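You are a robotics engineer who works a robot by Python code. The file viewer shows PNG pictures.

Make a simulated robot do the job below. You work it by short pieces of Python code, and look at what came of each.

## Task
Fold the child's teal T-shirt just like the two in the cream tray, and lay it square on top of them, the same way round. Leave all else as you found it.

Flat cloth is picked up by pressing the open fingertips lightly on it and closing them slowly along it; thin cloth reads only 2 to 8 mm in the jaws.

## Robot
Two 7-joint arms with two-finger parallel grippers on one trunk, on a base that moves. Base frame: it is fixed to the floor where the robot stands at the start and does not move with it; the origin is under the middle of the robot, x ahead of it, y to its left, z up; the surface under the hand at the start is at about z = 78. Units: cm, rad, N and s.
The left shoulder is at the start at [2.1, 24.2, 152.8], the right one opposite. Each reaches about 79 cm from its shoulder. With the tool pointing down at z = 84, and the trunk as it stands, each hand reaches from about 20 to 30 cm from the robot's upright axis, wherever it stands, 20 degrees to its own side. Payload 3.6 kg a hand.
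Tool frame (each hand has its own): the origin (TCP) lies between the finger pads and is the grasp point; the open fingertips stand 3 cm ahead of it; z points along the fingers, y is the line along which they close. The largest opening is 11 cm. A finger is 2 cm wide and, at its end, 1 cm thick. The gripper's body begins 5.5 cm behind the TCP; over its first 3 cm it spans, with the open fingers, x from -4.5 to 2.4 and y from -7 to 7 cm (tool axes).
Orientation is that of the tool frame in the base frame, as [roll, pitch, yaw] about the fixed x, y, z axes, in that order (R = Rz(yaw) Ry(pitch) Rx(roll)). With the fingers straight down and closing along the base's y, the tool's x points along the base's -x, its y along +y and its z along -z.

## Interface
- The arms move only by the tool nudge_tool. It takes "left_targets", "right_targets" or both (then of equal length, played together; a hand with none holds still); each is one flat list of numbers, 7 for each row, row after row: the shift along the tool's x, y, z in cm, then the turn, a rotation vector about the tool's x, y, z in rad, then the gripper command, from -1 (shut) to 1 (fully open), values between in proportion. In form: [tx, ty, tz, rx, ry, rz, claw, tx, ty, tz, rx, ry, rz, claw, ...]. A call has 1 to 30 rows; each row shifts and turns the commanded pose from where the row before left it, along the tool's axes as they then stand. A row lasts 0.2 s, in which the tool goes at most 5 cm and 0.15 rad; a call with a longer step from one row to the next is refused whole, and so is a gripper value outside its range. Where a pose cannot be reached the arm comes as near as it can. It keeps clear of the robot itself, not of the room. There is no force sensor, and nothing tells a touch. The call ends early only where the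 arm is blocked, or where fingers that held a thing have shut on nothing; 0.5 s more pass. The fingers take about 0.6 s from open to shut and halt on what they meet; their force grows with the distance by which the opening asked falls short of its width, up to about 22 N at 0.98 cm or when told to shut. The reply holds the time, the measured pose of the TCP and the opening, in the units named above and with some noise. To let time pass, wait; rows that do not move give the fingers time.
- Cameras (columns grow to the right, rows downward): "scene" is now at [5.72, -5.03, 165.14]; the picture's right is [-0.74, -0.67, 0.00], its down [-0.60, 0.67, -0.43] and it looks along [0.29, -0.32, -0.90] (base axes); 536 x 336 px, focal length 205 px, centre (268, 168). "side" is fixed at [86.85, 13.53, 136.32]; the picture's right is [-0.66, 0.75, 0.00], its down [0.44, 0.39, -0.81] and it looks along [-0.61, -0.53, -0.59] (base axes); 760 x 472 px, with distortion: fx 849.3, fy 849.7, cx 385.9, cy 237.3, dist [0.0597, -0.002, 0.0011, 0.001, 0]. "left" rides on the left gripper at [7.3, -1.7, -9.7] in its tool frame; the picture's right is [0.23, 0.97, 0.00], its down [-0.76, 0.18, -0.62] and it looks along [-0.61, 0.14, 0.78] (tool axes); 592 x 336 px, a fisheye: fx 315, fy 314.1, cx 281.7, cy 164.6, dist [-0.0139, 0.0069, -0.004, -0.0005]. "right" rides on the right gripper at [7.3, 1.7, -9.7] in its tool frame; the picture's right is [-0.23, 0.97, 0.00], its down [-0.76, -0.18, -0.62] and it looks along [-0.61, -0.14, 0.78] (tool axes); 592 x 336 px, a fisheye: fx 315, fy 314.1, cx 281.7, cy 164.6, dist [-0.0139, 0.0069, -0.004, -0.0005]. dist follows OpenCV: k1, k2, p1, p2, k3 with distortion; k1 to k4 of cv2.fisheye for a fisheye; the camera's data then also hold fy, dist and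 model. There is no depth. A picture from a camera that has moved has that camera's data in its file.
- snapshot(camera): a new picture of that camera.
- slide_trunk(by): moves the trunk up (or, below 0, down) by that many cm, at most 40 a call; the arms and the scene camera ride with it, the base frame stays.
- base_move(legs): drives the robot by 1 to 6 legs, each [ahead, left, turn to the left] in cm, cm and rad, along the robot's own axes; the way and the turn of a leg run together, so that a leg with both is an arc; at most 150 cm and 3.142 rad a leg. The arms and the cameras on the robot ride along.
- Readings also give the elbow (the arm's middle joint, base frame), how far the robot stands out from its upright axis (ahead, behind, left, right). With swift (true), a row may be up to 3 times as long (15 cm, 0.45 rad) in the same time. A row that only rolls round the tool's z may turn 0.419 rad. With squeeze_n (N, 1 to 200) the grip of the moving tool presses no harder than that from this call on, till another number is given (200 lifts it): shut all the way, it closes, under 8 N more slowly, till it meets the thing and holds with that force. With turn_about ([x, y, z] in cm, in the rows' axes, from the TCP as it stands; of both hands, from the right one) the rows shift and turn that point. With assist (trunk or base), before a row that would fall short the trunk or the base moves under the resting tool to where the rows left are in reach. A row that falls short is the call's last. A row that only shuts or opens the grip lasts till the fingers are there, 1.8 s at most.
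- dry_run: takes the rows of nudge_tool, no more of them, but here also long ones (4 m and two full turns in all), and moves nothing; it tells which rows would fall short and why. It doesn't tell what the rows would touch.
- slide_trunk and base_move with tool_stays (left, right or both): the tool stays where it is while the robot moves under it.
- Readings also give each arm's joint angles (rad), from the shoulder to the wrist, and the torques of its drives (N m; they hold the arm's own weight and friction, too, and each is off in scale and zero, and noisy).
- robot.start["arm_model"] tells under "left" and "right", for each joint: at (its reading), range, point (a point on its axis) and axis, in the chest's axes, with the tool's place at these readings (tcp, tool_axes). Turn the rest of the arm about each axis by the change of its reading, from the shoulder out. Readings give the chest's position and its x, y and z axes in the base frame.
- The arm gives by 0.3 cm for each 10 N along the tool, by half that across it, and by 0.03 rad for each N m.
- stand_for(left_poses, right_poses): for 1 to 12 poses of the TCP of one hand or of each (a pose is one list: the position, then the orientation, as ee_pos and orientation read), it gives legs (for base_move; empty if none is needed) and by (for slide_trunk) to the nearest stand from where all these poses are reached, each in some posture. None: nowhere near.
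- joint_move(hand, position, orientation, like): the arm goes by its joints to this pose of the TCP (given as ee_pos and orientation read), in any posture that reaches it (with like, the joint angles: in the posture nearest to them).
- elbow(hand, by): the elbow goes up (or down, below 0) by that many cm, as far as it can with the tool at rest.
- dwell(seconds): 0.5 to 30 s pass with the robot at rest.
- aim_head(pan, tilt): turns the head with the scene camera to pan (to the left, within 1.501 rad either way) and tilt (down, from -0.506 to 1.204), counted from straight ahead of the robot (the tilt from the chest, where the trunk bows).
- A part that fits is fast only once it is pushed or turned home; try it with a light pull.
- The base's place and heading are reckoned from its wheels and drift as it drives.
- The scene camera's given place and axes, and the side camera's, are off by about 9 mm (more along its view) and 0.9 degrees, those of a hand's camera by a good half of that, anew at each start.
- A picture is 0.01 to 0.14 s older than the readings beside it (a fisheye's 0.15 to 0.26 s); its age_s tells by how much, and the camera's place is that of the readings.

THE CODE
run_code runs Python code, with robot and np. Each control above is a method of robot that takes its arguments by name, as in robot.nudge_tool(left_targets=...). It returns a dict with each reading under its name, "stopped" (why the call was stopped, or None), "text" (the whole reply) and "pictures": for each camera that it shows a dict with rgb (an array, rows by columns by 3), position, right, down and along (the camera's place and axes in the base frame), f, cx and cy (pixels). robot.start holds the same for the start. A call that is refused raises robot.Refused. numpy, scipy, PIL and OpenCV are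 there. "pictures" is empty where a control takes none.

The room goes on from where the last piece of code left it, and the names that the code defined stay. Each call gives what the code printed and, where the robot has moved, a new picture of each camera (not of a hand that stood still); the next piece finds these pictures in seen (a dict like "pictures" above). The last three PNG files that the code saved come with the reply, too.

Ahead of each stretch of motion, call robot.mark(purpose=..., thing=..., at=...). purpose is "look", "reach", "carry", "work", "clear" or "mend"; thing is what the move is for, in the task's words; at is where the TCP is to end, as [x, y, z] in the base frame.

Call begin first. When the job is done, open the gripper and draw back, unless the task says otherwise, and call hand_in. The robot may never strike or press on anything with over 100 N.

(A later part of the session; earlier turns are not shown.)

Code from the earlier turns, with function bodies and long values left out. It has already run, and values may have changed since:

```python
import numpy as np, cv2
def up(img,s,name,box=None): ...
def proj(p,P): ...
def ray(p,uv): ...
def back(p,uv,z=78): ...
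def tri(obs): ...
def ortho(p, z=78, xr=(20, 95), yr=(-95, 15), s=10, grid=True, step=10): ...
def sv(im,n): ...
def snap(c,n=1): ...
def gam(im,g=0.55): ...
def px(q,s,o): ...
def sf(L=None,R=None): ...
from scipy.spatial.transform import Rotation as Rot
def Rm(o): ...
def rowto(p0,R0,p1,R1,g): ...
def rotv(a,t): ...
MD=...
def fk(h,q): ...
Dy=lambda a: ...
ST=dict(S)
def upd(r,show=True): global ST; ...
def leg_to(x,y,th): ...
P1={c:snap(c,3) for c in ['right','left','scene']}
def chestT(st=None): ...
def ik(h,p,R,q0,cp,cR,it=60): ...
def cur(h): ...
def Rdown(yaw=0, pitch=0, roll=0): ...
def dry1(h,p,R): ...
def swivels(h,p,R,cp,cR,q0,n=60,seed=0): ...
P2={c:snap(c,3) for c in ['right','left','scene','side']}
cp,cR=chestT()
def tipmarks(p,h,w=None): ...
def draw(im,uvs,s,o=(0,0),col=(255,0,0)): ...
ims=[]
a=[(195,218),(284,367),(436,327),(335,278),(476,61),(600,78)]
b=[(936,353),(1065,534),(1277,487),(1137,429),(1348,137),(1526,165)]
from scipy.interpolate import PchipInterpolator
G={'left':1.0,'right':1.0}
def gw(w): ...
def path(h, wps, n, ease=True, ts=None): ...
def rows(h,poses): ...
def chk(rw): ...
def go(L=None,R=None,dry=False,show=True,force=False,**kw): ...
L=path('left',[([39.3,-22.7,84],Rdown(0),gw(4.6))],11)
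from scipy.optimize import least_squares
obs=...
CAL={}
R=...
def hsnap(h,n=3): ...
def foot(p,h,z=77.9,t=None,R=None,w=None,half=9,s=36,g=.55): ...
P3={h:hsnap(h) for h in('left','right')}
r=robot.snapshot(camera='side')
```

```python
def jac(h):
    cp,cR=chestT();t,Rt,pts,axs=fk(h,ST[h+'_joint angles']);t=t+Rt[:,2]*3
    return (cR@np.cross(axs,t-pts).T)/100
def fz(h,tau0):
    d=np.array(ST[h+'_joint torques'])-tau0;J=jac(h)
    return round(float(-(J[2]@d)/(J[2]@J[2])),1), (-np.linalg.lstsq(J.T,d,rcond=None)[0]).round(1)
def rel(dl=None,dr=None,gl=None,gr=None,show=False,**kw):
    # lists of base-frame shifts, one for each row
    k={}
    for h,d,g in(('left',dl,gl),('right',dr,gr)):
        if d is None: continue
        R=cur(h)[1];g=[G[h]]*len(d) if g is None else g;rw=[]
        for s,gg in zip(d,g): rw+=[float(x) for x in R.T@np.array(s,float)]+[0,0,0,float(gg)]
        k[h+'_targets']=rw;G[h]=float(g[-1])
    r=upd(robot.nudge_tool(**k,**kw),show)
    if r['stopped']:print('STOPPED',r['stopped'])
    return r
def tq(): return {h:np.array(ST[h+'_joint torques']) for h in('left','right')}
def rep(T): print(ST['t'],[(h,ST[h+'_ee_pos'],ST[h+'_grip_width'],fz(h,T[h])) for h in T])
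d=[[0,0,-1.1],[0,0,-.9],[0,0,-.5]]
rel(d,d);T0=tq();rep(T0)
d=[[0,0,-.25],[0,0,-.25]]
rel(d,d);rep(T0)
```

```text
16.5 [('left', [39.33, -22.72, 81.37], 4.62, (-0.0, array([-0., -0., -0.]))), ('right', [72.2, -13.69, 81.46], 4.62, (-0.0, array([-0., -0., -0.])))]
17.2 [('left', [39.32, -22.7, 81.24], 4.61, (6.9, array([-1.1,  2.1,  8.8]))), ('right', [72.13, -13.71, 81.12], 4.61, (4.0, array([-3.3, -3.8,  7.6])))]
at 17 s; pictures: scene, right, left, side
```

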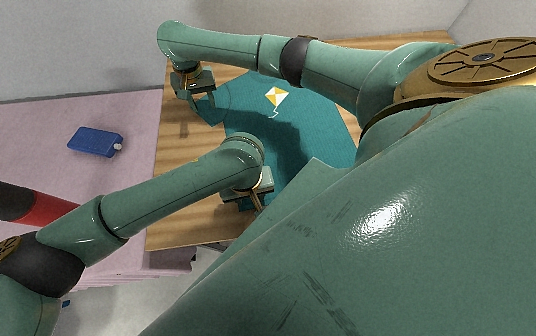

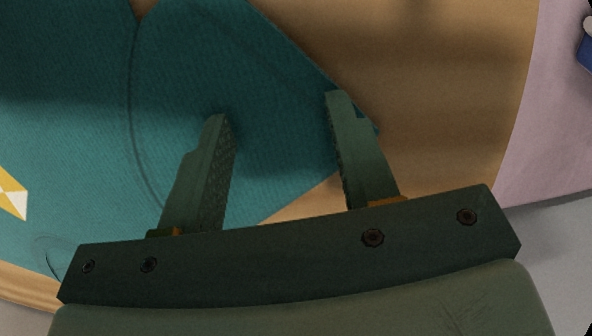

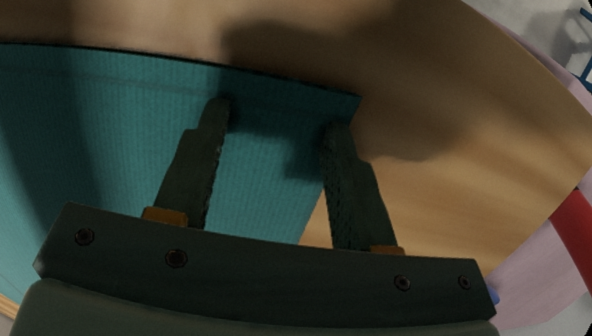

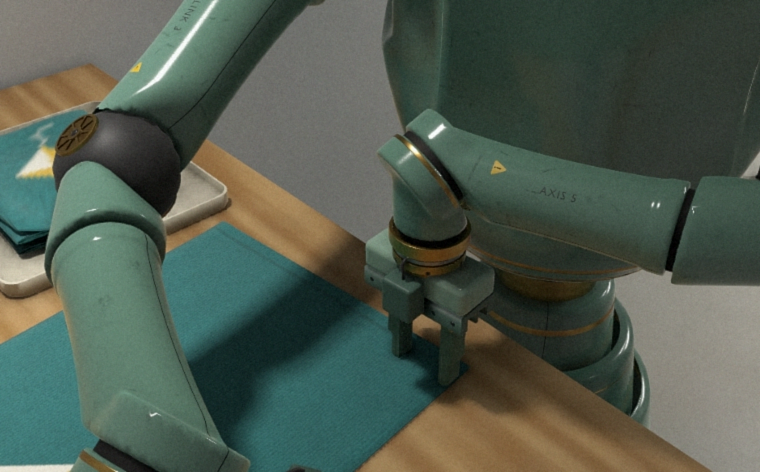

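```python
robot.mark(purpose='reach',thing="teal T-shirt: pinch hem corner and cuff",at=[39.3,-24.7,81.2])
n=8;ws=np.linspace(4.6,0,n+1)[1:];g=[gw(w) for w in ws]+[-1]
d=[[0,-0.25,0]]*n+[[0,0,0]]
rel(d,d,g,g);rep(T0)
P4={h:hsnap(h) for h in('left','right')}
up(np.hstack([gam(P4[h]['f32'])[20:260,150:430] for h in P4]),3,'a.png')
```

```text
19.7 [('left', [39.33, -24.6, 81.27], 0.38, (7.0, array([-1.1,  6.1, 11.9]))), ('right', [72.11, -15.63, 81.09], 0.37, (6.0, array([-2.4,  0.2,  7.1])))]
at 20 s; pictures: scene, right, left, side, a.png
```

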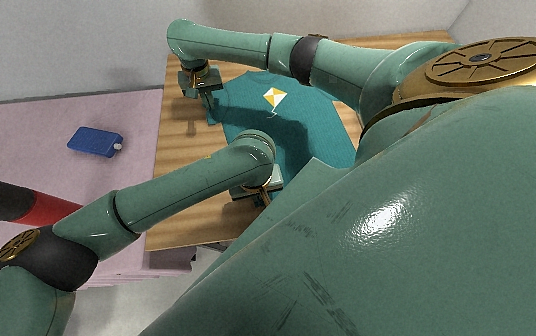

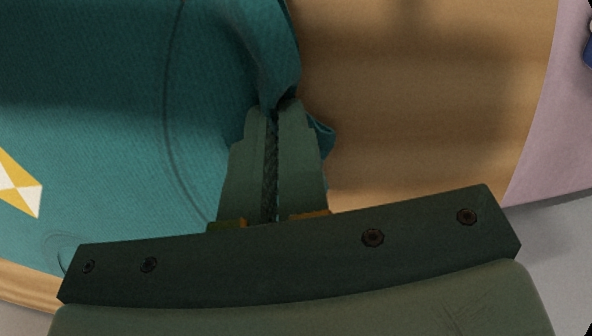

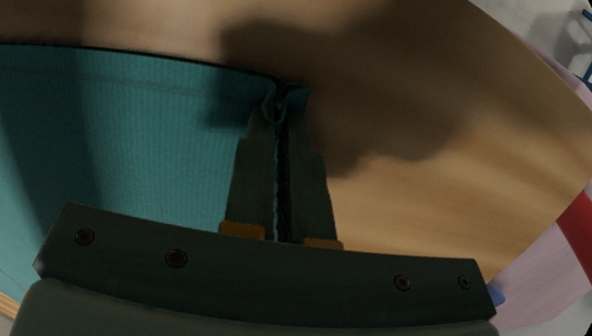

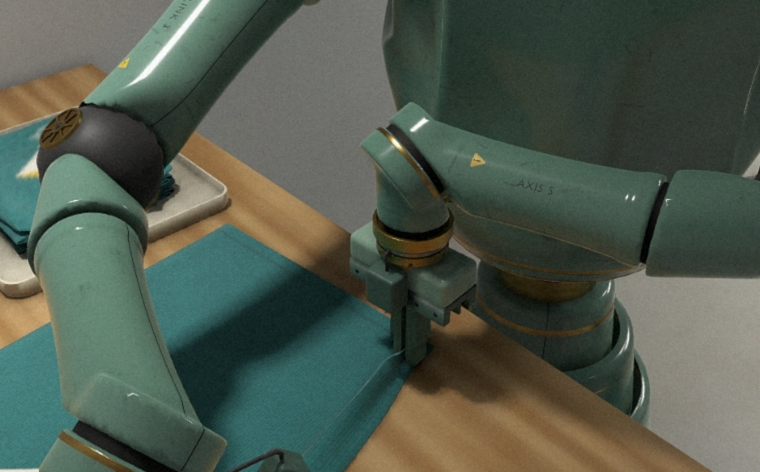

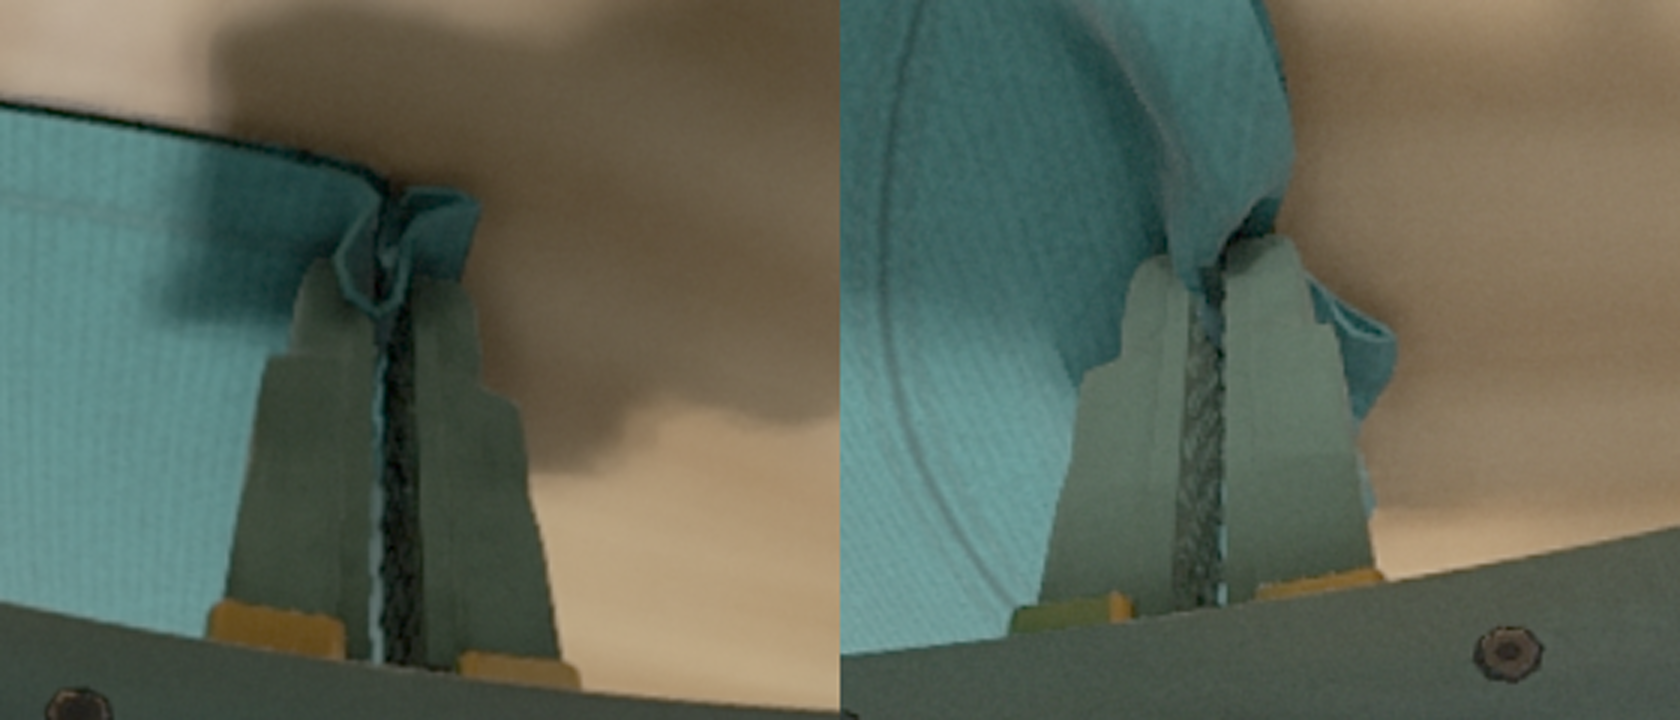

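```python
rad=np.radians
def tp(tip,R,g=-1): return (np.array(tip,float)-3*R[:,2],R,g)
def tip(h): p,R=cur(h);return p+3*R[:,2]
def pair(tipL,yaw,slope,roll,du=32.4,dv=8.9):
    eu=np.array([np.cos(yaw),np.sin(yaw),0]);ev=np.array([-np.sin(yaw),np.cos(yaw),0])
    tR=np.array(tipL)+du*eu+dv*(np.cos(slope)*ev+np.array([0,0,np.sin(slope)]));R=Rdown(yaw,0,roll)
    return tp(tipL,R),tp(tR,R)
W=[pair([39.8,-24.3,81],rad(-3),rad(25),rad(3)),pair([43,-21,90],rad(-22),rad(65),rad(20))]
robot.mark(purpose='work',thing="teal T-shirt: turn it face down",at=[50,-7,122])
L=path('left',[w[0] for w in W],10,ts=[.3,1]);R=path('right',[w[1] for w in W],10,ts=[.3,1])
r=go(L,R)
if r and not r['stopped'] and min(ST['left_grip_width'],ST['right_grip_width'])>.15:
    r=upd(robot.slide_trunk(by=18))
```

```text
DRY {'left_targets': (np.float64(1.62), np.float64(0.077)), 'right_targets': (np.float64(3.09), np.float64(0.077))} left hand would fall short: row 10 (row 10: joint 2 at its end (1 is at the shoulder); short by 0.5 cm and 0.017 rad; the last pose is in reach with the trunk moved by 5.0 cm; with assist the robot looks for a place from which the rows are in reach)
at 20 s; pictures: scene, side
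```

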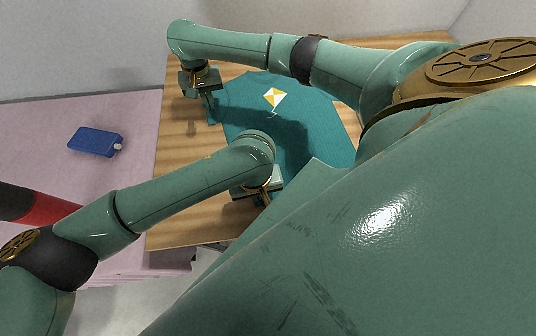

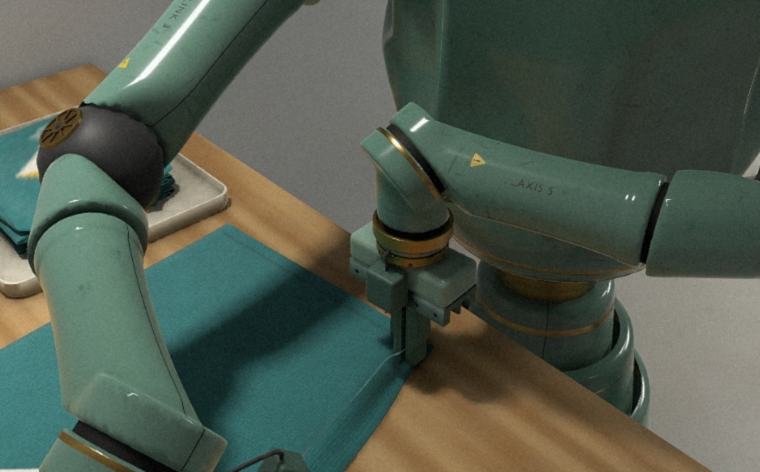

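```python
W=[pair([39.8,-24.0,81],rad(-3),rad(25),0),pair([43,-18.5,89],rad(-25),rad(60),0)]
L=path('left',[w[0] for w in W],10,ts=[.3,1]);R=path('right',[w[1] for w in W],10,ts=[.3,1])
r=go(L,R)
if r and not r['stopped'] and min(ST['left_grip_width'],ST['right_grip_width'])>.15:
    r=upd(robot.slide_trunk(by=18))
```

```text
t 22.8 stopped None
  left [43.01, -18.67, 91.69] [3.138, -0.004, 2.71] w 0.38 q [1.471, -0.166, -1.524, 1.707, 2.032, -2.1, 1.536] elb [31.2, 7.5, 107.88]
  right [74.24, -28.21, 99.57] [-3.137, 0.002, 2.698] w 0.37 q [1.461, 0.995, -1.077, 1.573, 2.258, -2.309, 2.41] elb [59.41, -52.11, 111.9]
  base [9.68, -27.17, 0.598] chest [14.68, -23.41, 116.17] [0.813, 0.5565, -0.1714] out [59.0, 28.0, 30.0, 56.0] trunk [-27.6, 48.7]
t 25.7 stopped None
  left [43.01, -18.64, 109.56] [3.136, 0.002, 2.709] w 0.38 q [1.677, -0.173, -1.806, 1.58, 2.094, -1.583, 1.175] elb [28.41, 5.4, 135.5]
  right [74.32, -28.19, 117.48] [-3.136, 0.003, 2.697] w 0.37 q [1.573, 0.895, -1.422, 1.326, 2.211, -2.07, 2.169] elb [56.79, -51.1, 133.69]
  base [9.68, -27.17, 0.598] chest [10.96, -25.96, 134.29] [0.8243, 0.5643, -0.045] out [59.0, 28.0, 30.0, 53.0] trunk [-45.6, 30.7]
at 26 s; pictures: scene, right, left, side
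```

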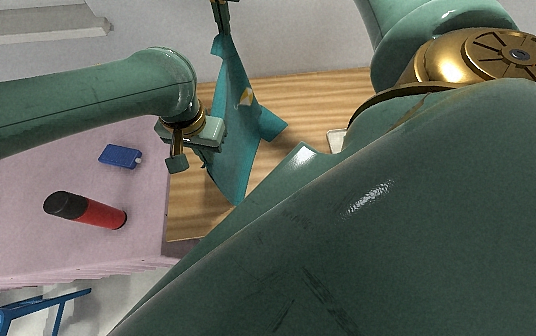

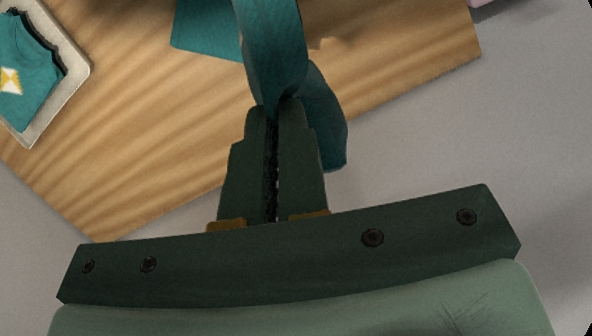

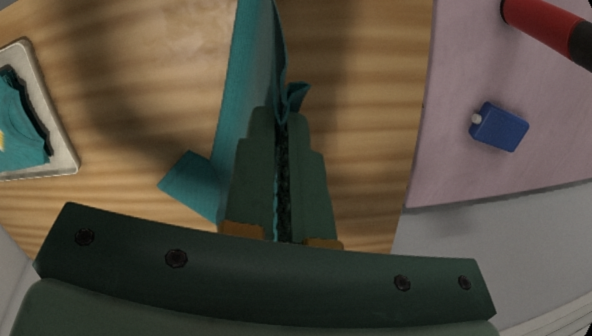

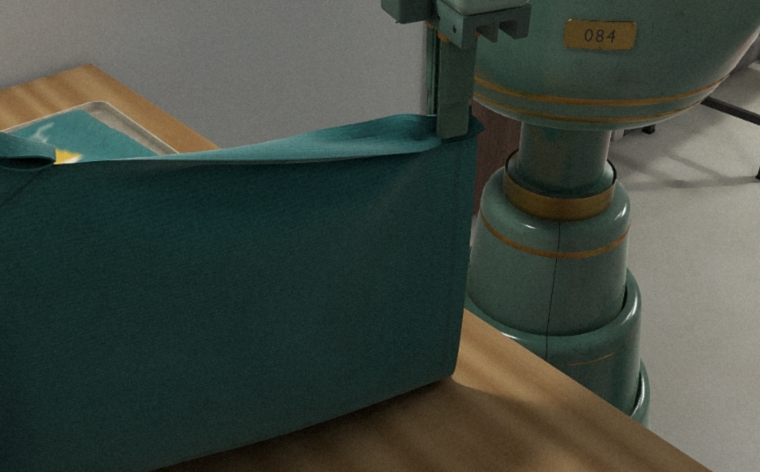

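```python
def b2w(x,y,z):
    bx,by,bt=ST['robot x, y, heading'];return np.array([bx+x*np.cos(bt)-y*np.sin(bt),by+x*np.sin(bt)+y*np.cos(bt),z])
bt=ST['robot x, y, heading'][2]
W=[pair(b2w(43,-2,116),bt+rad(-70),rad(88),rad(20)),pair(b2w(53,7,121.5),bt+rad(-84),rad(90),rad(50))]
print([(w[0][0].round(1),w[1][0].round(1)) for w in W])
L=path('left',[w[0] for w in W],16,ts=[.55,1]);R=path('right',[w[1] for w in W],16,ts=[.55,1])
r=go(L,R)
if r and not r['stopped'] and min(ST['left_grip_width'],ST['right_grip_width'])>.15:
    r=upd(robot.base_move(legs=[leg_to(9,-19,rad(-4))]))
    r=upd(robot.aim_head(pan=-0.1,tilt=0.9),False)
    print(tip('left'),tip('right'))
```

```text
[(array([ 45.7,  -5.4, 118.8]), array([ 72.2, -24.1, 127.7])), (array([ 47.8,   7. , 123.4]), array([ 68.7, -17.8, 132.3]))]
t 30.8 stopped None
  left [47.86, 6.96, 123.51] [2.272, -0.003, 2.274] w 0.38 q [1.918, 0.367, -1.84, 1.974, 1.452, -1.772, 0.785] elb [17.9, 18.59, 142.4]
  right [68.73, -17.79, 132.44] [2.272, -0.006, 2.276] w 0.34 q [1.648, 1.009, -1.255, 1.991, 1.524, -1.559, 2.922] elb [55.91, -54.7, 135.7]
  base [9.68, -27.17, 0.598] chest [10.94, -25.95, 134.18] [0.8244, 0.5643, -0.0449] out [57.0, 28.0, 39.0, 56.0] trunk [-45.6, 30.7]
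t 33.3 stopped None
  left [59.89, -15.64, 123.51] [2.272, -0.002, 1.613] w 0.38 q [1.918, 0.367, -1.84, 1.974, 1.452, -1.772, 0.789] elb [43.39, 11.9, 142.41]
  right [61.07, -47.98, 132.45] [2.272, -0.005, 1.615] w 0.34 q [1.649, 1.011, -1.255, 1.995, 1.524, -1.56, 2.923] elb [28.21, -69.21, 135.68]
  base [9.07, -18.96, -0.055] chest [10.55, -18.85, 134.19] [0.997, -0.0624, -0.0451] out [57.0, 31.0, 39.0, 56.0] trunk [-45.5, 30.8]
[ 62.13991257 -15.56748845 121.57459519] [ 63.33953192 -47.89904182 130.52461067]
at 35 s; pictures: scene, right, left, side
```

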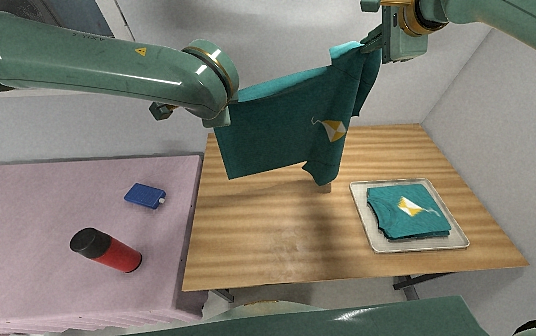

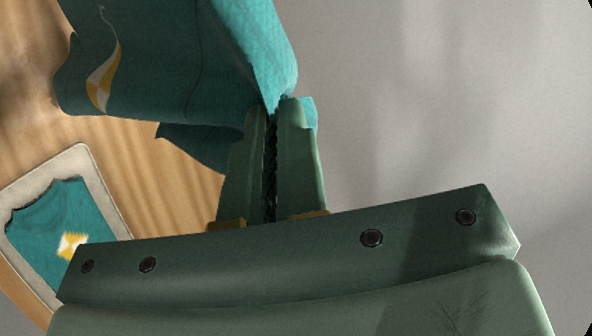

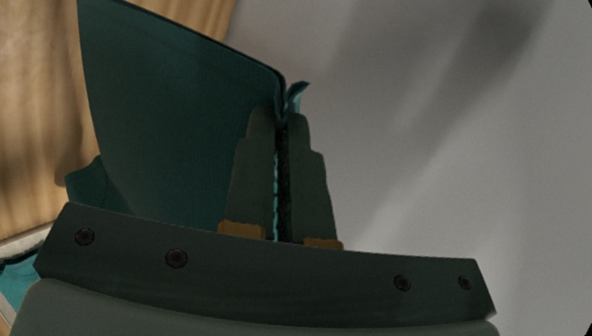

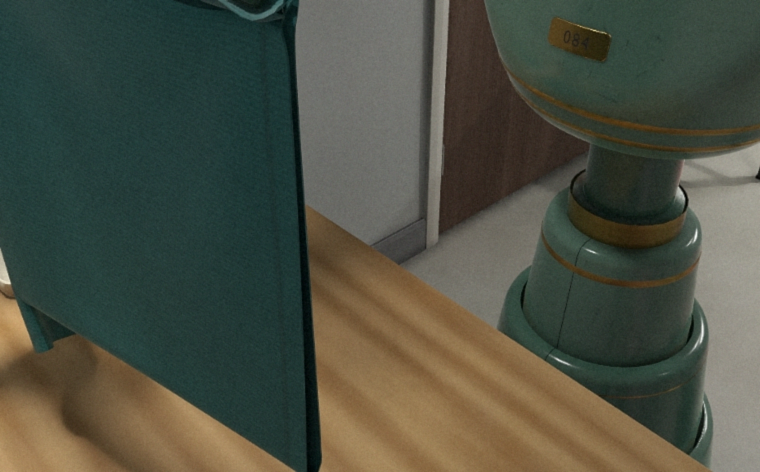

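```python
P5={c:snap(c,4) for c in ['scene','side','right','left']}
up(gam(P5['scene']['f32'],.6),6,'a.png',(190,0,430,220))
up(gam(P5['right']['f32'],.6),3,'b.png',(0,0,360,260))
sv(ortho(P5['scene'],xr=(20,105),yr=(-110,15)),'c.png')
```

```text
at 37 s; pictures: a.png, b.png, c.png
```

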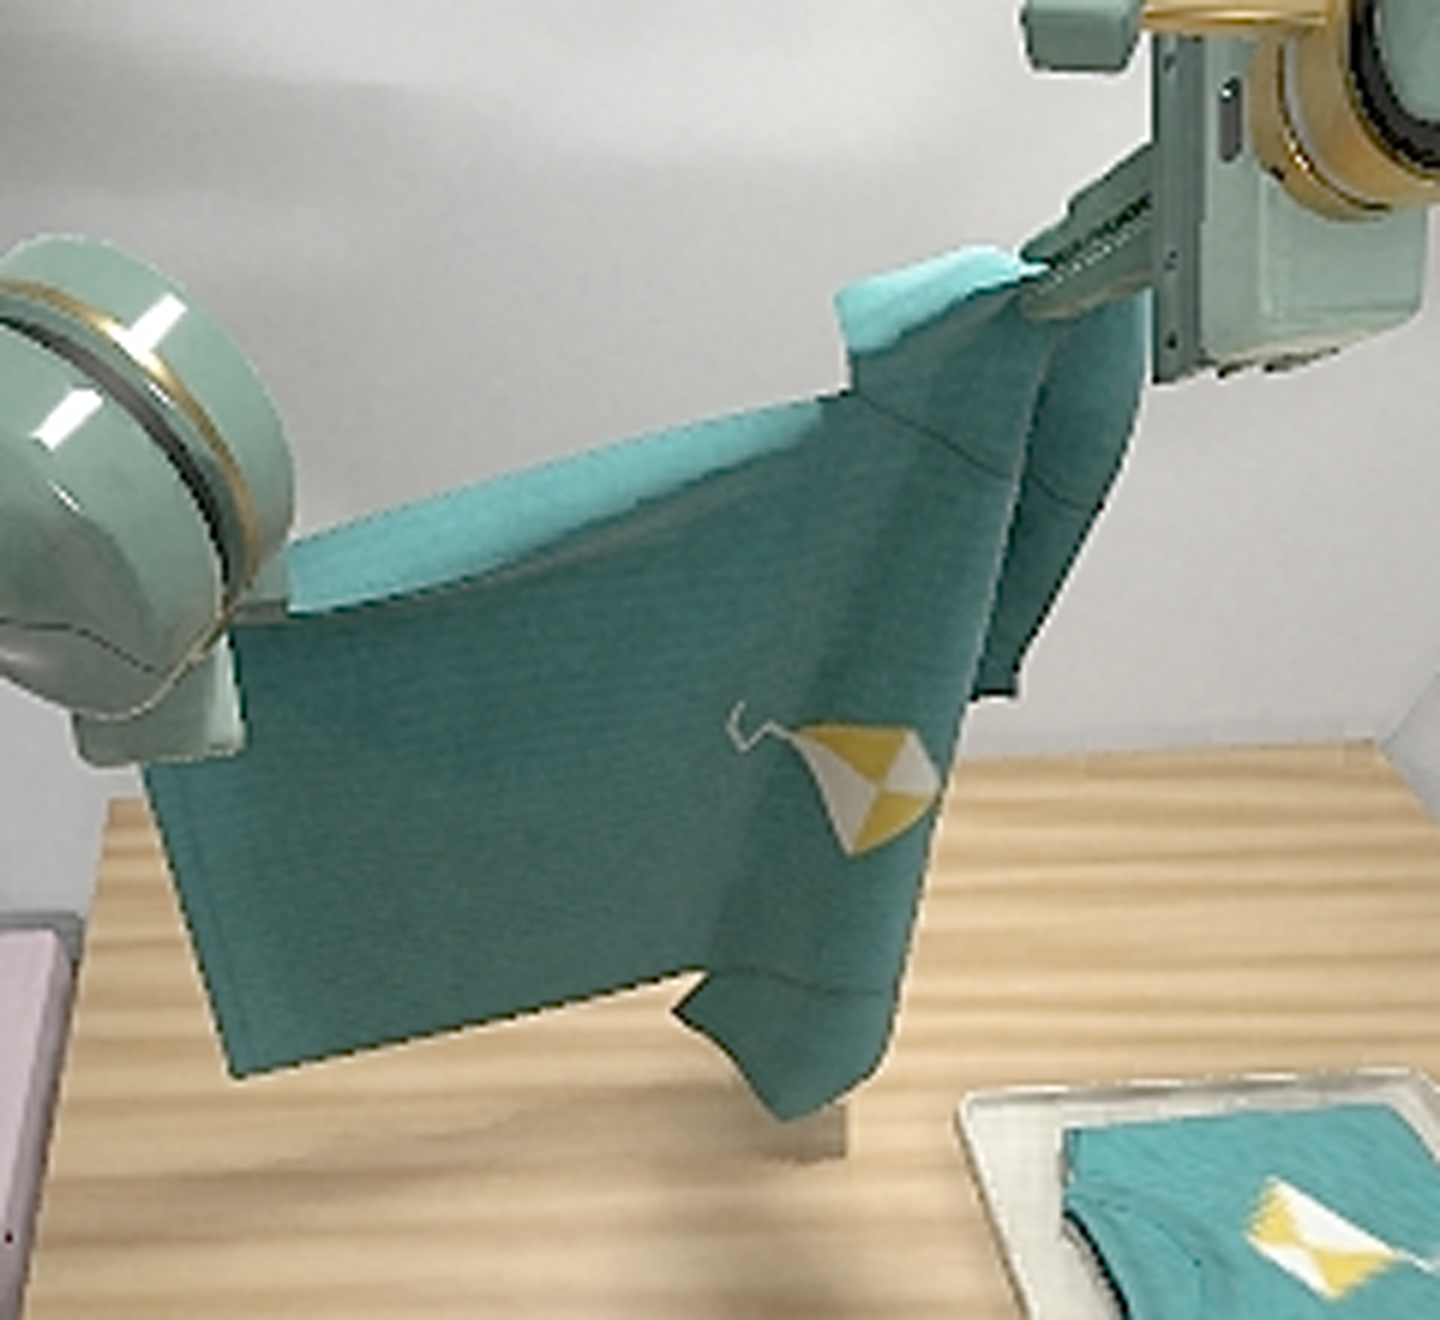

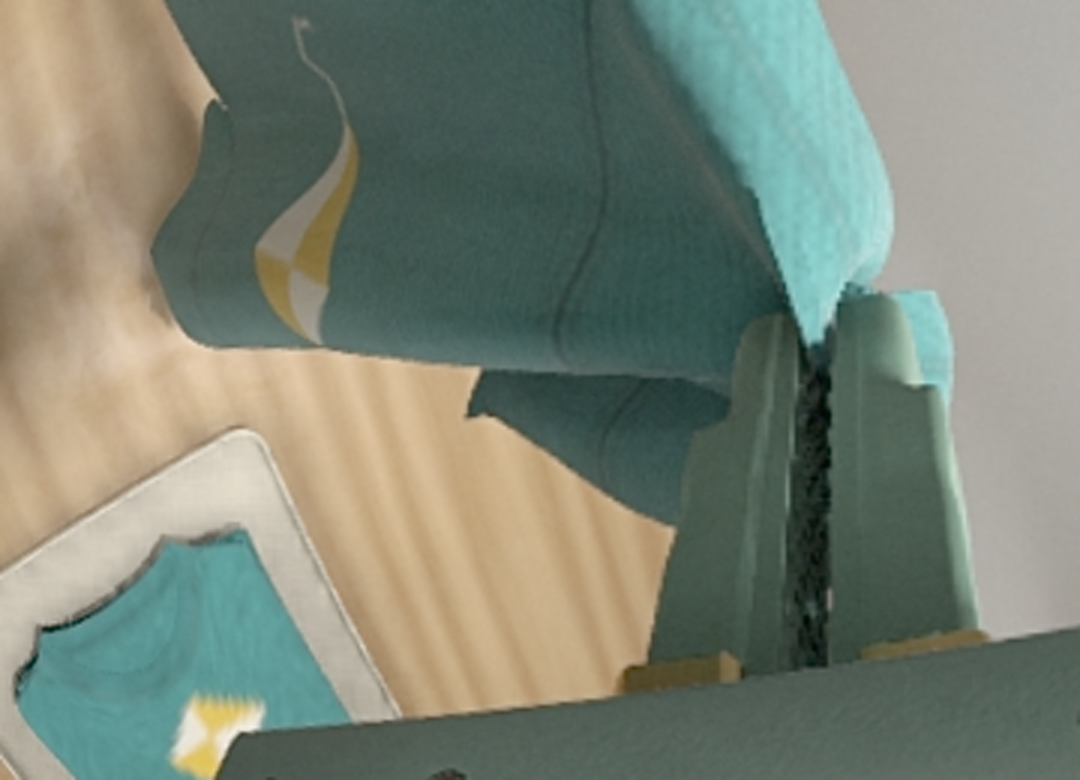

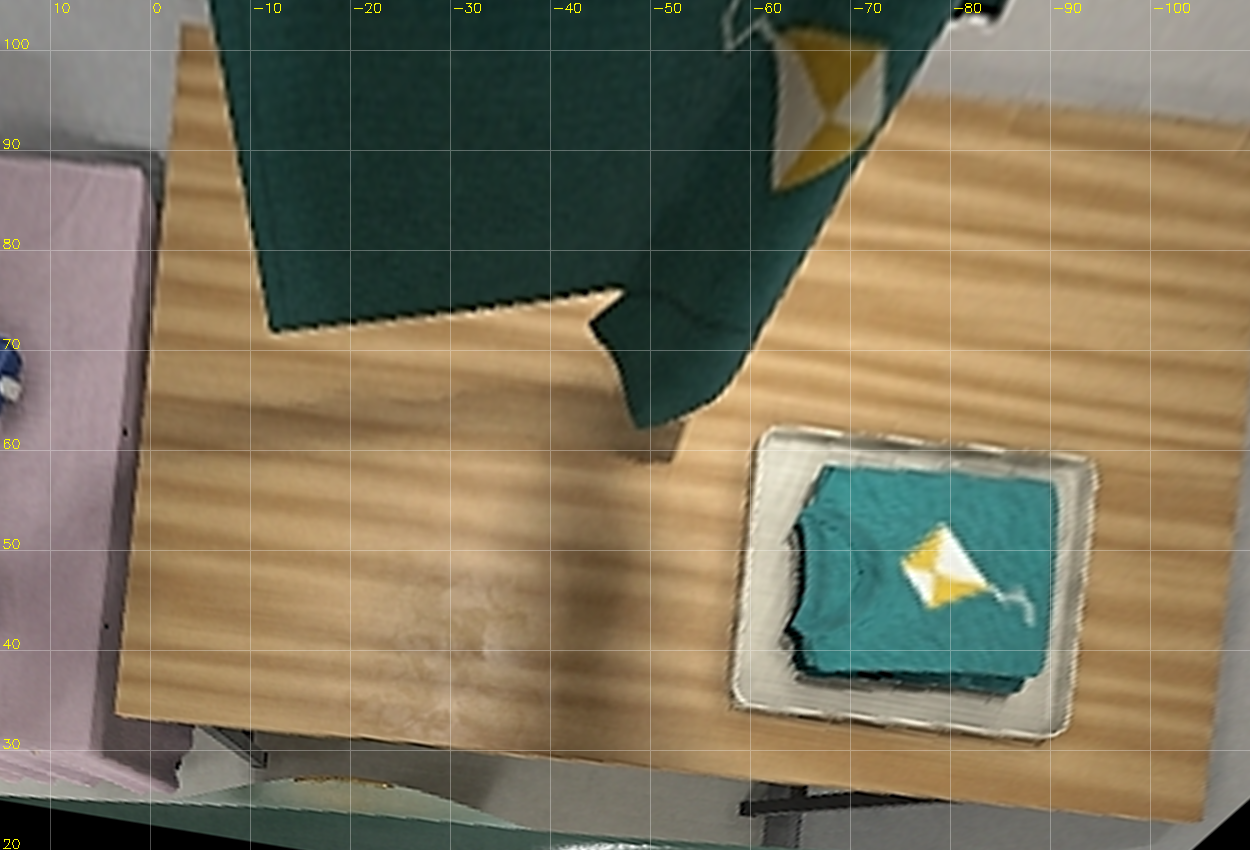

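```python
YAW=rad(-93.4);EU=np.array([np.cos(YAW),np.sin(YAW),0]);EV=np.array([-np.sin(YAW),np.cos(YAW),0]);EZ=np.array([0,0,1.])
O=np.array([49.0,-4.2,78.0])   # hem middle of the laid shirt; EV points away from the robot
def sh(u,s,h=0): return O+u*EU+s*EV+h*EZ
def lay(s,h,slope,roll,rollL=None,du=32.5):
    # s,h: right fingertip; the left one is 8.9 cm farther down the sheet
    R=Rdown(YAW,0,rad(roll));RL=Rdown(YAW,0,rad(roll if rollL is None else rollL))
    return tp(sh(2.4,s+8.9*np.cos(rad(slope)),h-8.9*np.sin(rad(slope))),RL),tp(sh(2.4+du,s,h),R)
W=[lay(32,52,90,60),lay(31,48.5,90,60),lay(14,40,85,50),lay(-1,30,78,40)]
ts=[.36,.44,.74,1]
L=path('left',[w[0] for w in W],26,ts=ts);R=path('right',[w[1] for w in W],26,ts=ts)
def simq(h,poses):
    q=np.array(ST[h+'_joint angles']);cp,cR=chestT()
    for i,(p,Rr,g) in enumerate(poses):
        q,e,el=ik(h,p,Rr,q,cp,cR)
        if i%4==3 or i==len(poses)-1 or e>.1:print(h,i+1,np.round(p,1),q.round(2),round(e,2),el.round(0))
simq('left',L);simq('right',R)
go(L,R,dry=True)
```

```text
left 4 [ 69.8 -12.  123.4] [ 1.81  0.45 -1.8   1.69  1.21 -1.48  0.39] 0.0 [ 44.  14. 139.]
left 8 [ 77.1  -8.9 123. ] [ 1.74  0.46 -1.79  1.44  1.04 -1.17  0.12] 0.0 [ 44.  14. 137.]
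left 12 [ 76.9  -8.3 118.7] [ 1.65  0.48 -1.82  1.46  0.85 -1.1   0.19] 0.0 [ 44.  15. 134.]
left 16 [ 67.4  -7.7 113.7] [ 1.61  0.61 -1.85  1.84  0.89 -1.36  0.42] 0.0 [ 42.  19. 133.]
left 20 [ 57.6  -7.1 108.7] [ 1.52  0.68 -1.91  2.13  0.9  -1.59  0.65] 0.0 [ 41.  21. 131.]
left 24 [ 50.5  -6.7 103.7] [ 1.4   0.69 -1.98  2.26  0.87 -1.72  0.81] 0.0 [ 40.  21. 127.]
left 26 [ 47.8  -6.5 101.6] [ 1.34  0.68 -2.01  2.29  0.84 -1.76  0.87] 0.0 [ 40.  21. 126.]
right 4 [ 69.4 -44.4 132.4] [ 1.63  0.75 -1.28  1.68  1.34 -1.48  2.88] 0.0 [ 34. -64. 135.]
right 8 [ 75.4 -41.4 132. ] [ 1.61  0.55 -1.3   1.43  1.16 -1.37  2.86] 0.0 [ 38. -59. 135.]
right 12 [ 75.  -40.7 127.6] [ 1.52  0.57 -1.33  1.5   1.   -1.33  2.98] 0.0 [ 38. -59. 132.]
right 16 [ 65.  -40.1 122.6] [ 0.97  0.51 -0.73  1.93  0.99 -1.9   2.98] 0.02 [ 34. -58. 119.]
right 20 [ 54.6 -39.5 117.6] [ 0.54  0.29 -0.43  2.29  1.   -2.36  2.98] 0.01 [ 27. -52. 109.]
right 24 [ 46.9 -39.  112.4] [ 0.25  0.24 -0.4   2.49  0.94 -2.45  2.98] 0.01 [ 19. -50. 105.]
right 25 [ 45.4 -38.9 111.3] [ 0.19  0.26 -0.42  2.49  0.91 -2.44  2.98] 1.04 [ 18. -50. 104.]
right 26 [ 44.  -38.9 110.3] [ 0.14  0.27 -0.43  2.49  0.88 -2.41  2.98] 2.2 [ 16. -51. 104.]
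DRY {'left_targets': (np.float64(3.15), np.float64(0.027)), 'right_targets': (np.float64(3.29), np.float64(0.027))} right hand would fall short: row 26 (row 26: joint 4 at its end (1 is at the shoulder); short by 1.8 cm and 0.017 rad; the last pose is in reach with the trunk moved by 5.0 cm; with assist the robot looks for a place from which the rows are in reach)
at 37 s; pictures: scene, side
```

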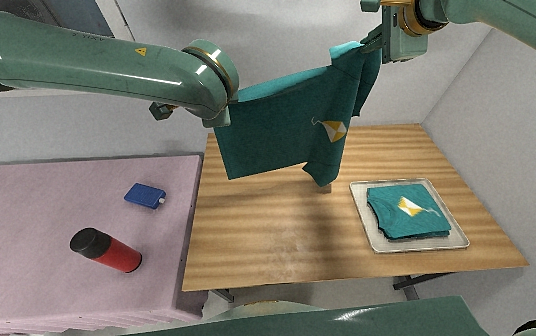

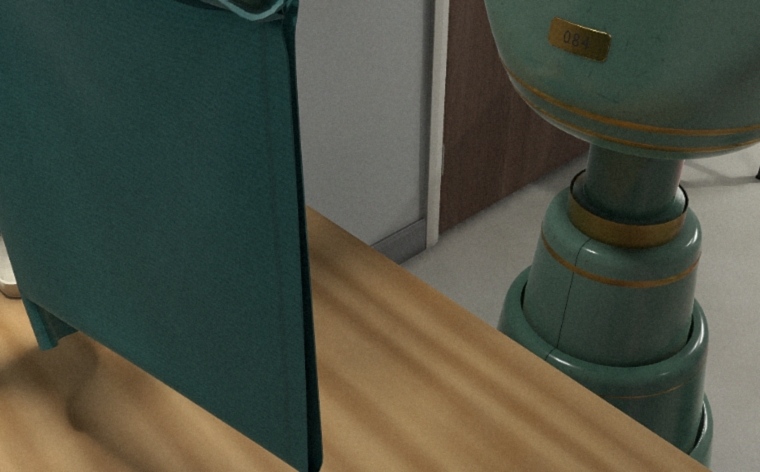

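```python
cp,cR=chestT()
for nm,tp_,roll in [('A',[48,-39,108],25),('A',[48,-39,108],10),('B',[37,-38,89],0),('C',[49,-39,79],0)]:
  for yaw in(-93,-75):
    P,Rr,_=tp(tp_,Rdown(rad(yaw),0,rad(roll)))
    MD['right']['rng'][6]=[-4,4]
    o=swivels('right',P,Rr,cp,cR,[1,.9,-1,2,1.2,-1.5,2.9],n=30)
    MD['right']['rng'][6]=[-3.002,3.002]
    print(nm,roll,yaw)
    for el,q in o[::6]:print('   ',el.round(0),q.round(2))
```

```text
A 25 -93
    [ 25. -57. 110.] [ 0.52  0.47 -0.57  2.34  1.75 -2.84  3.69]
    [ 27. -61. 114.] [ 0.69  0.65 -0.78  2.34  1.63 -2.49  3.61]
    [ 29. -65. 122.] [ 1.    0.82 -1.14  2.34  1.55 -2.13  3.6 ]
    [ 30. -66. 124.] [ 1.13  0.85 -1.28  2.34  1.52 -2.02  3.61]
    [ 32. -66. 132.] [ 1.53  0.87 -1.72  2.34  1.46 -1.71  3.63]
A 25 -75
    [ 23. -53. 107.] [ 0.39  0.33 -0.33  2.34  1.75 -2.84  3.17]
    [ 26. -64. 116.] [ 0.69  0.77 -0.76  2.34  1.55 -2.15  3.09]
    [ 27. -67. 121.] [ 0.87  0.88 -0.98  2.34  1.51 -1.95  3.1 ]
    [ 28. -68. 124.] [ 1.07  0.94 -1.2   2.34  1.48 -1.79  3.11]
    [ 29. -68. 131.] [ 1.46  0.97 -1.65  2.34  1.42 -1.53  3.15]
A 10 -93
    [ 30. -59. 115.] [ 0.78  0.57 -0.73  2.15  2.18 -2.84  3.88]
    [ 30. -61. 118.] [ 0.87  0.64 -0.84  2.15  2.04 -2.58  3.73]
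    [ 32. -64. 124.] [ 1.14  0.77 -1.17  2.15  1.9  -2.16  3.56]
    [ 32. -65. 126.] [ 1.25  0.8  -1.3   2.15  1.87 -2.03  3.52]
    [ 33. -65. 133.] [ 1.6   0.82 -1.71  2.15  1.82 -1.69  3.44]
A 10 -75
    [ 29. -59. 114.] [ 0.72  0.55 -0.64  2.15  2.18 -2.84  3.52]
    [ 30. -62. 117.] [ 0.84  0.66 -0.8   2.15  2.   -2.49  3.32]
    [ 31. -64. 122.] [ 1.02  0.76 -1.02  2.15  1.91 -2.21  3.21]
    [ 31. -65. 125.] [ 1.19  0.82 -1.23  2.15  1.86 -2.    3.15]
    [ 32. -66. 132.] [ 1.52  0.86 -1.62  2.15  1.82 -1.69  3.07]
B 0 -93
    [ 10. -46. 103.] [-0.06  0.11 -0.31  2.09  1.1  -2.56  2.93]
    [ 15. -57. 106.] [ 0.15  0.49 -0.67  2.09  1.31 -2.31  3.23]
    [ 22. -62. 112.] [ 0.48  0.72 -1.09  2.09  1.36 -1.98  3.35]
    [ 25. -64. 115.] [ 0.7   0.78 -1.35  2.09  1.36 -1.8   3.39]
    [ 31. -64. 122.] [ 1.14  0.77 -1.88  2.09  1.35 -1.46  3.48]
B 0 -75
    [ 10. -43. 103.] [-0.09  0.02 -0.24  2.09  1.02 -2.56  2.52]
    [ 15. -56. 106.] [ 0.14  0.48 -0.65  2.09  1.31 -2.32  2.91]
    [ 21. -62. 111.] [ 0.45  0.71 -1.06  2.09  1.36 -2.    3.02]
    [ 25. -64. 115.] [ 0.68  0.78 -1.34  2.09  1.36 -1.81  3.08]
    [ 31. -64. 122.] [ 1.13  0.77 -1.86  2.09  1.35 -1.47  3.16]
C 0 -93
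    [ 20. -40. 104.] [ 0.25 -0.13 -0.04  1.34  0.48 -1.88  2.23]
    [ 24. -53. 107.] [ 0.46  0.35 -0.8   1.34  1.07 -1.72  2.71]
    [ 26. -55. 109.] [ 0.57  0.43 -1.01  1.34  1.16 -1.62  2.78]
    [ 29. -56. 112.] [ 0.7   0.49 -1.25  1.34  1.26 -1.49  2.84]
    [ 33. -57. 116.] [ 0.96  0.51 -1.67  1.34  1.39 -1.25  2.91]
C 0 -75
    [ 20. -40. 104.] [ 0.25 -0.13 -0.04  1.34  0.49 -1.89  1.92]
    [ 25. -53. 108.] [ 0.48  0.37 -0.83  1.34  1.08 -1.7   2.41]
    [ 27. -55. 110.] [ 0.59  0.44 -1.04  1.34  1.18 -1.6   2.48]
    [ 28. -56. 111.] [ 0.68  0.48 -1.21  1.34  1.24 -1.51  2.52]
    [ 33. -57. 117.] [ 1.01  0.5  -1.76  1.34  1.42 -1.19  2.6 ]
at 37 s; pictures: none, as the robot has not moved
```

```python
def lay(s,h,slope,roll,rollL=None,du=32.5,tw=0):
    R=Rdown(YAW,0,rad(roll));RL=Rdown(YAW,0,rad(roll if rollL is None else rollL))
    R=R@rotv([0,0,1],-rad(tw))
    return tp(sh(2.4,s+8.9*np.cos(rad(slope)),h-8.9*np.sin(rad(slope))),RL),tp(sh(2.4+du,s,h),R)
def chest_at(z,base=None):
    bx,by,bt=base or ST['robot x, y, heading']
    zz=[100,108,116.2,131.26,134.2,144.2,152.8,165];bow=[.36,.26,.171,.058,.045,.014,.004,0];a=np.interp(z,zz,bow)
    Rz=rotv([0,0,1],bt);return np.array([bx,by,z])+Rz@np.array([36*np.sin(a),0,0]),Rz@rotv([0,1,0],a)
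KP=[lay(31,48.5,90,60,tw=8),lay(14,40,85,50,tw=8),lay(-1,30,78,30,tw=8),lay(-7.5,20,78,15,tw=8),lay(-12,11,80,0,tw=8),lay(0,1.5,170,0,tw=0)]
for z,base in[(144,None),(146,[4,-19,-.055])]:
  cp,cR=chest_at(z,base);print(z,base)
  for w in KP:
    o=swivels('right',w[1][0],w[1][1],cp,cR,[.6,.5,-.6,2,1.2,-1.8,2.6],n=24)
    o=[a for a in o if a[1][1]>0.15]
    print(w[1][0].round(0),[ (el.round(0).tolist(),q[[1,3,5,6]].round(2).tolist()) for el,q in o[:1]+o[-1:]])
```

```text
144 None
[ 75. -41. 128.] [([34.0, -49.0, 125.0], [0.17, 1.43, -1.36, 2.24]), ([37.0, -58.0, 136.0], [0.53, 1.43, -1.19, 2.83])]
[ 59. -40. 120.] [([23.0, -50.0, 116.0], [0.22, 2.05, -1.79, 2.43]), ([28.0, -62.0, 126.0], [0.67, 2.05, -1.69, 2.98])]
[ 44. -39. 111.] [([11.0, -48.0, 113.0], [0.17, 2.28, -2.09, 2.52]), ([17.0, -59.0, 118.0], [0.58, 2.28, -2.04, 2.98])]
[ 39. -39. 101.] [([7.0, -48.0, 113.0], [0.2, 2.12, -2.01, 2.52]), ([15.0, -60.0, 118.0], [0.63, 2.12, -1.88, 2.98])]
[ 35. -38.  92.] [([8.0, -48.0, 113.0], [0.2, 1.82, -1.95, 2.48]), ([19.0, -61.0, 120.0], [0.67, 1.82, -1.61, 2.98])]
[ 47. -39.  82.] [([23.0, -47.0, 116.0], [0.16, 0.92, -1.36, 2.39]), ([31.0, -52.0, 122.0], [0.33, 0.93, -0.97, 2.68])]
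146 [4, -19, -0.055]
[ 75. -41. 128.] [([32.0, -48.0, 131.0], [0.15, 1.07, -1.1, 2.21]), ([33.0, -54.0, 137.0], [0.37, 1.07, -0.98, 2.64])]
[ 59. -40. 120.] [([20.0, -48.0, 119.0], [0.16, 1.81, -1.6, 2.3]), ([26.0, -61.0, 131.0], [0.65, 1.81, -1.46, 2.98])]
[ 44. -39. 111.] [([10.0, -47.0, 115.0], [0.15, 2.07, -1.96, 2.44]), ([17.0, -60.0, 123.0], [0.63, 2.07, -1.82, 2.98])]
[ 39. -39. 101.] [([7.0, -47.0, 115.0], [0.16, 1.91, -1.92, 2.43]), ([16.0, -61.0, 122.0], [0.65, 1.91, -1.69, 2.98])]
[ 35. -38.  92.] [([8.0, -48.0, 115.0], [0.18, 1.59, -1.85, 2.44]), ([19.0, -59.0, 123.0], [0.6, 1.59, -1.44, 2.9])]
[ 47. -39.  82.] []
at 37 s; pictures: none, as the robot has not moved
```

```python
r=upd(robot.slide_trunk(by=8,tool_stays='both'))
W=[lay(32,52,90,60,tw=8),lay(31,48.5,90,60,tw=8),lay(14,40,85,50,tw=8),lay(-1,30,78,32,tw=8)]
ts=[.36,.44,.74,1]
L=path('left',[w[0] for w in W],26,ts=ts);R=path('right',[w[1] for w in W],26,ts=ts)
r=go(L,R)
```

```text
t 38.7 stopped None
  left [59.91, -15.69, 123.48] [2.272, -0.002, 1.613] w 0.38 q [1.733, 0.335, -1.932, 1.918, 1.236, -1.703, 0.834] elb [43.61, 11.0, 145.3]
  right [61.07, -47.98, 132.4] [2.272, -0.005, 1.615] w 0.34 q [1.457, 1.03, -1.318, 2.016, 1.279, -1.384, 2.929] elb [26.81, -69.49, 140.3]
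  base [9.07, -18.96, -0.055] chest [9.63, -18.86, 141.96] [0.9979, -0.0623, -0.0191] out [57.0, 31.0, 38.0, 57.0] trunk [-53.5, 22.8]
t 44.8 stopped None
  left [48.05, -6.49, 101.91] [2.585, -0.002, 1.51] w 0.38 q [1.246, 0.616, -2.061, 2.039, 0.787, -1.47, 0.721] elb [38.88, 19.47, 131.9]
  right [44.28, -38.85, 110.61] [2.583, 0.077, 1.632] w 0.34 q [0.014, 0.241, -0.393, 2.332, 0.716, -2.133, 2.616] elb [12.21, -49.59, 111.61]
  base [9.07, -18.96, -0.055] chest [9.56, -18.84, 142.24] [0.9979, -0.0623, -0.0184] out [41.0, 31.0, 47.0, 37.0] trunk [-53.5, 22.8]
at 45 s; pictures: scene, right, left, side
```

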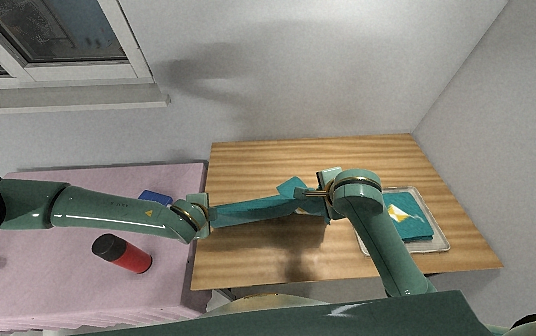

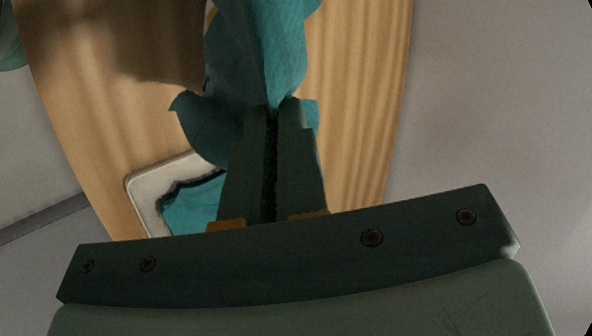

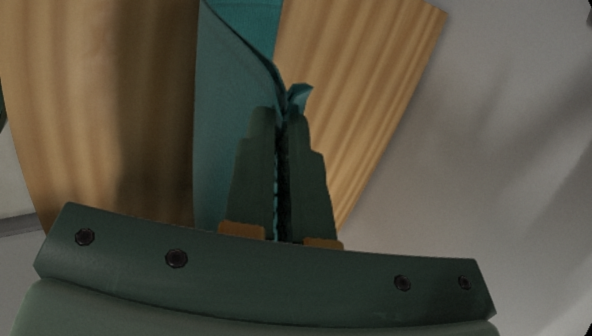

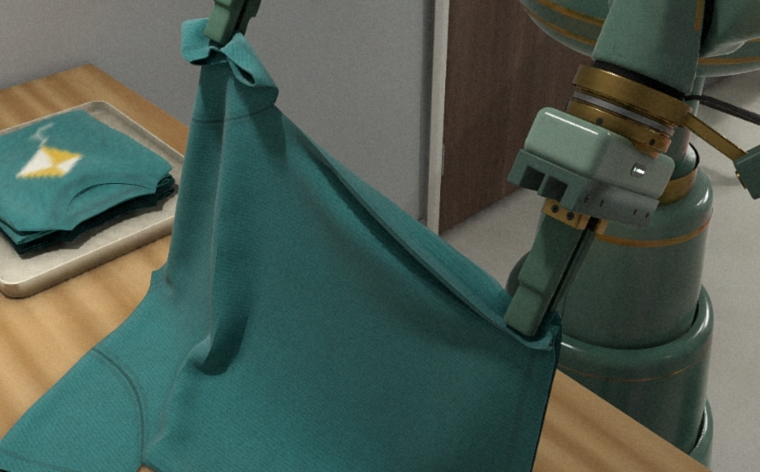

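```python
P6={c:snap(c,3) for c in ['scene','side','right']}
sv(np.hstack([ortho(P6[c],z=78.1,xr=(25,85),yr=(-65,5),s=11,step=5) for c in('scene','side')]),'a.png')
up(gam(P6['right']['f32'],.7),3,'b.png',(100,0,420,260))
```

```text
at 47 s; pictures: a.png, b.png
```

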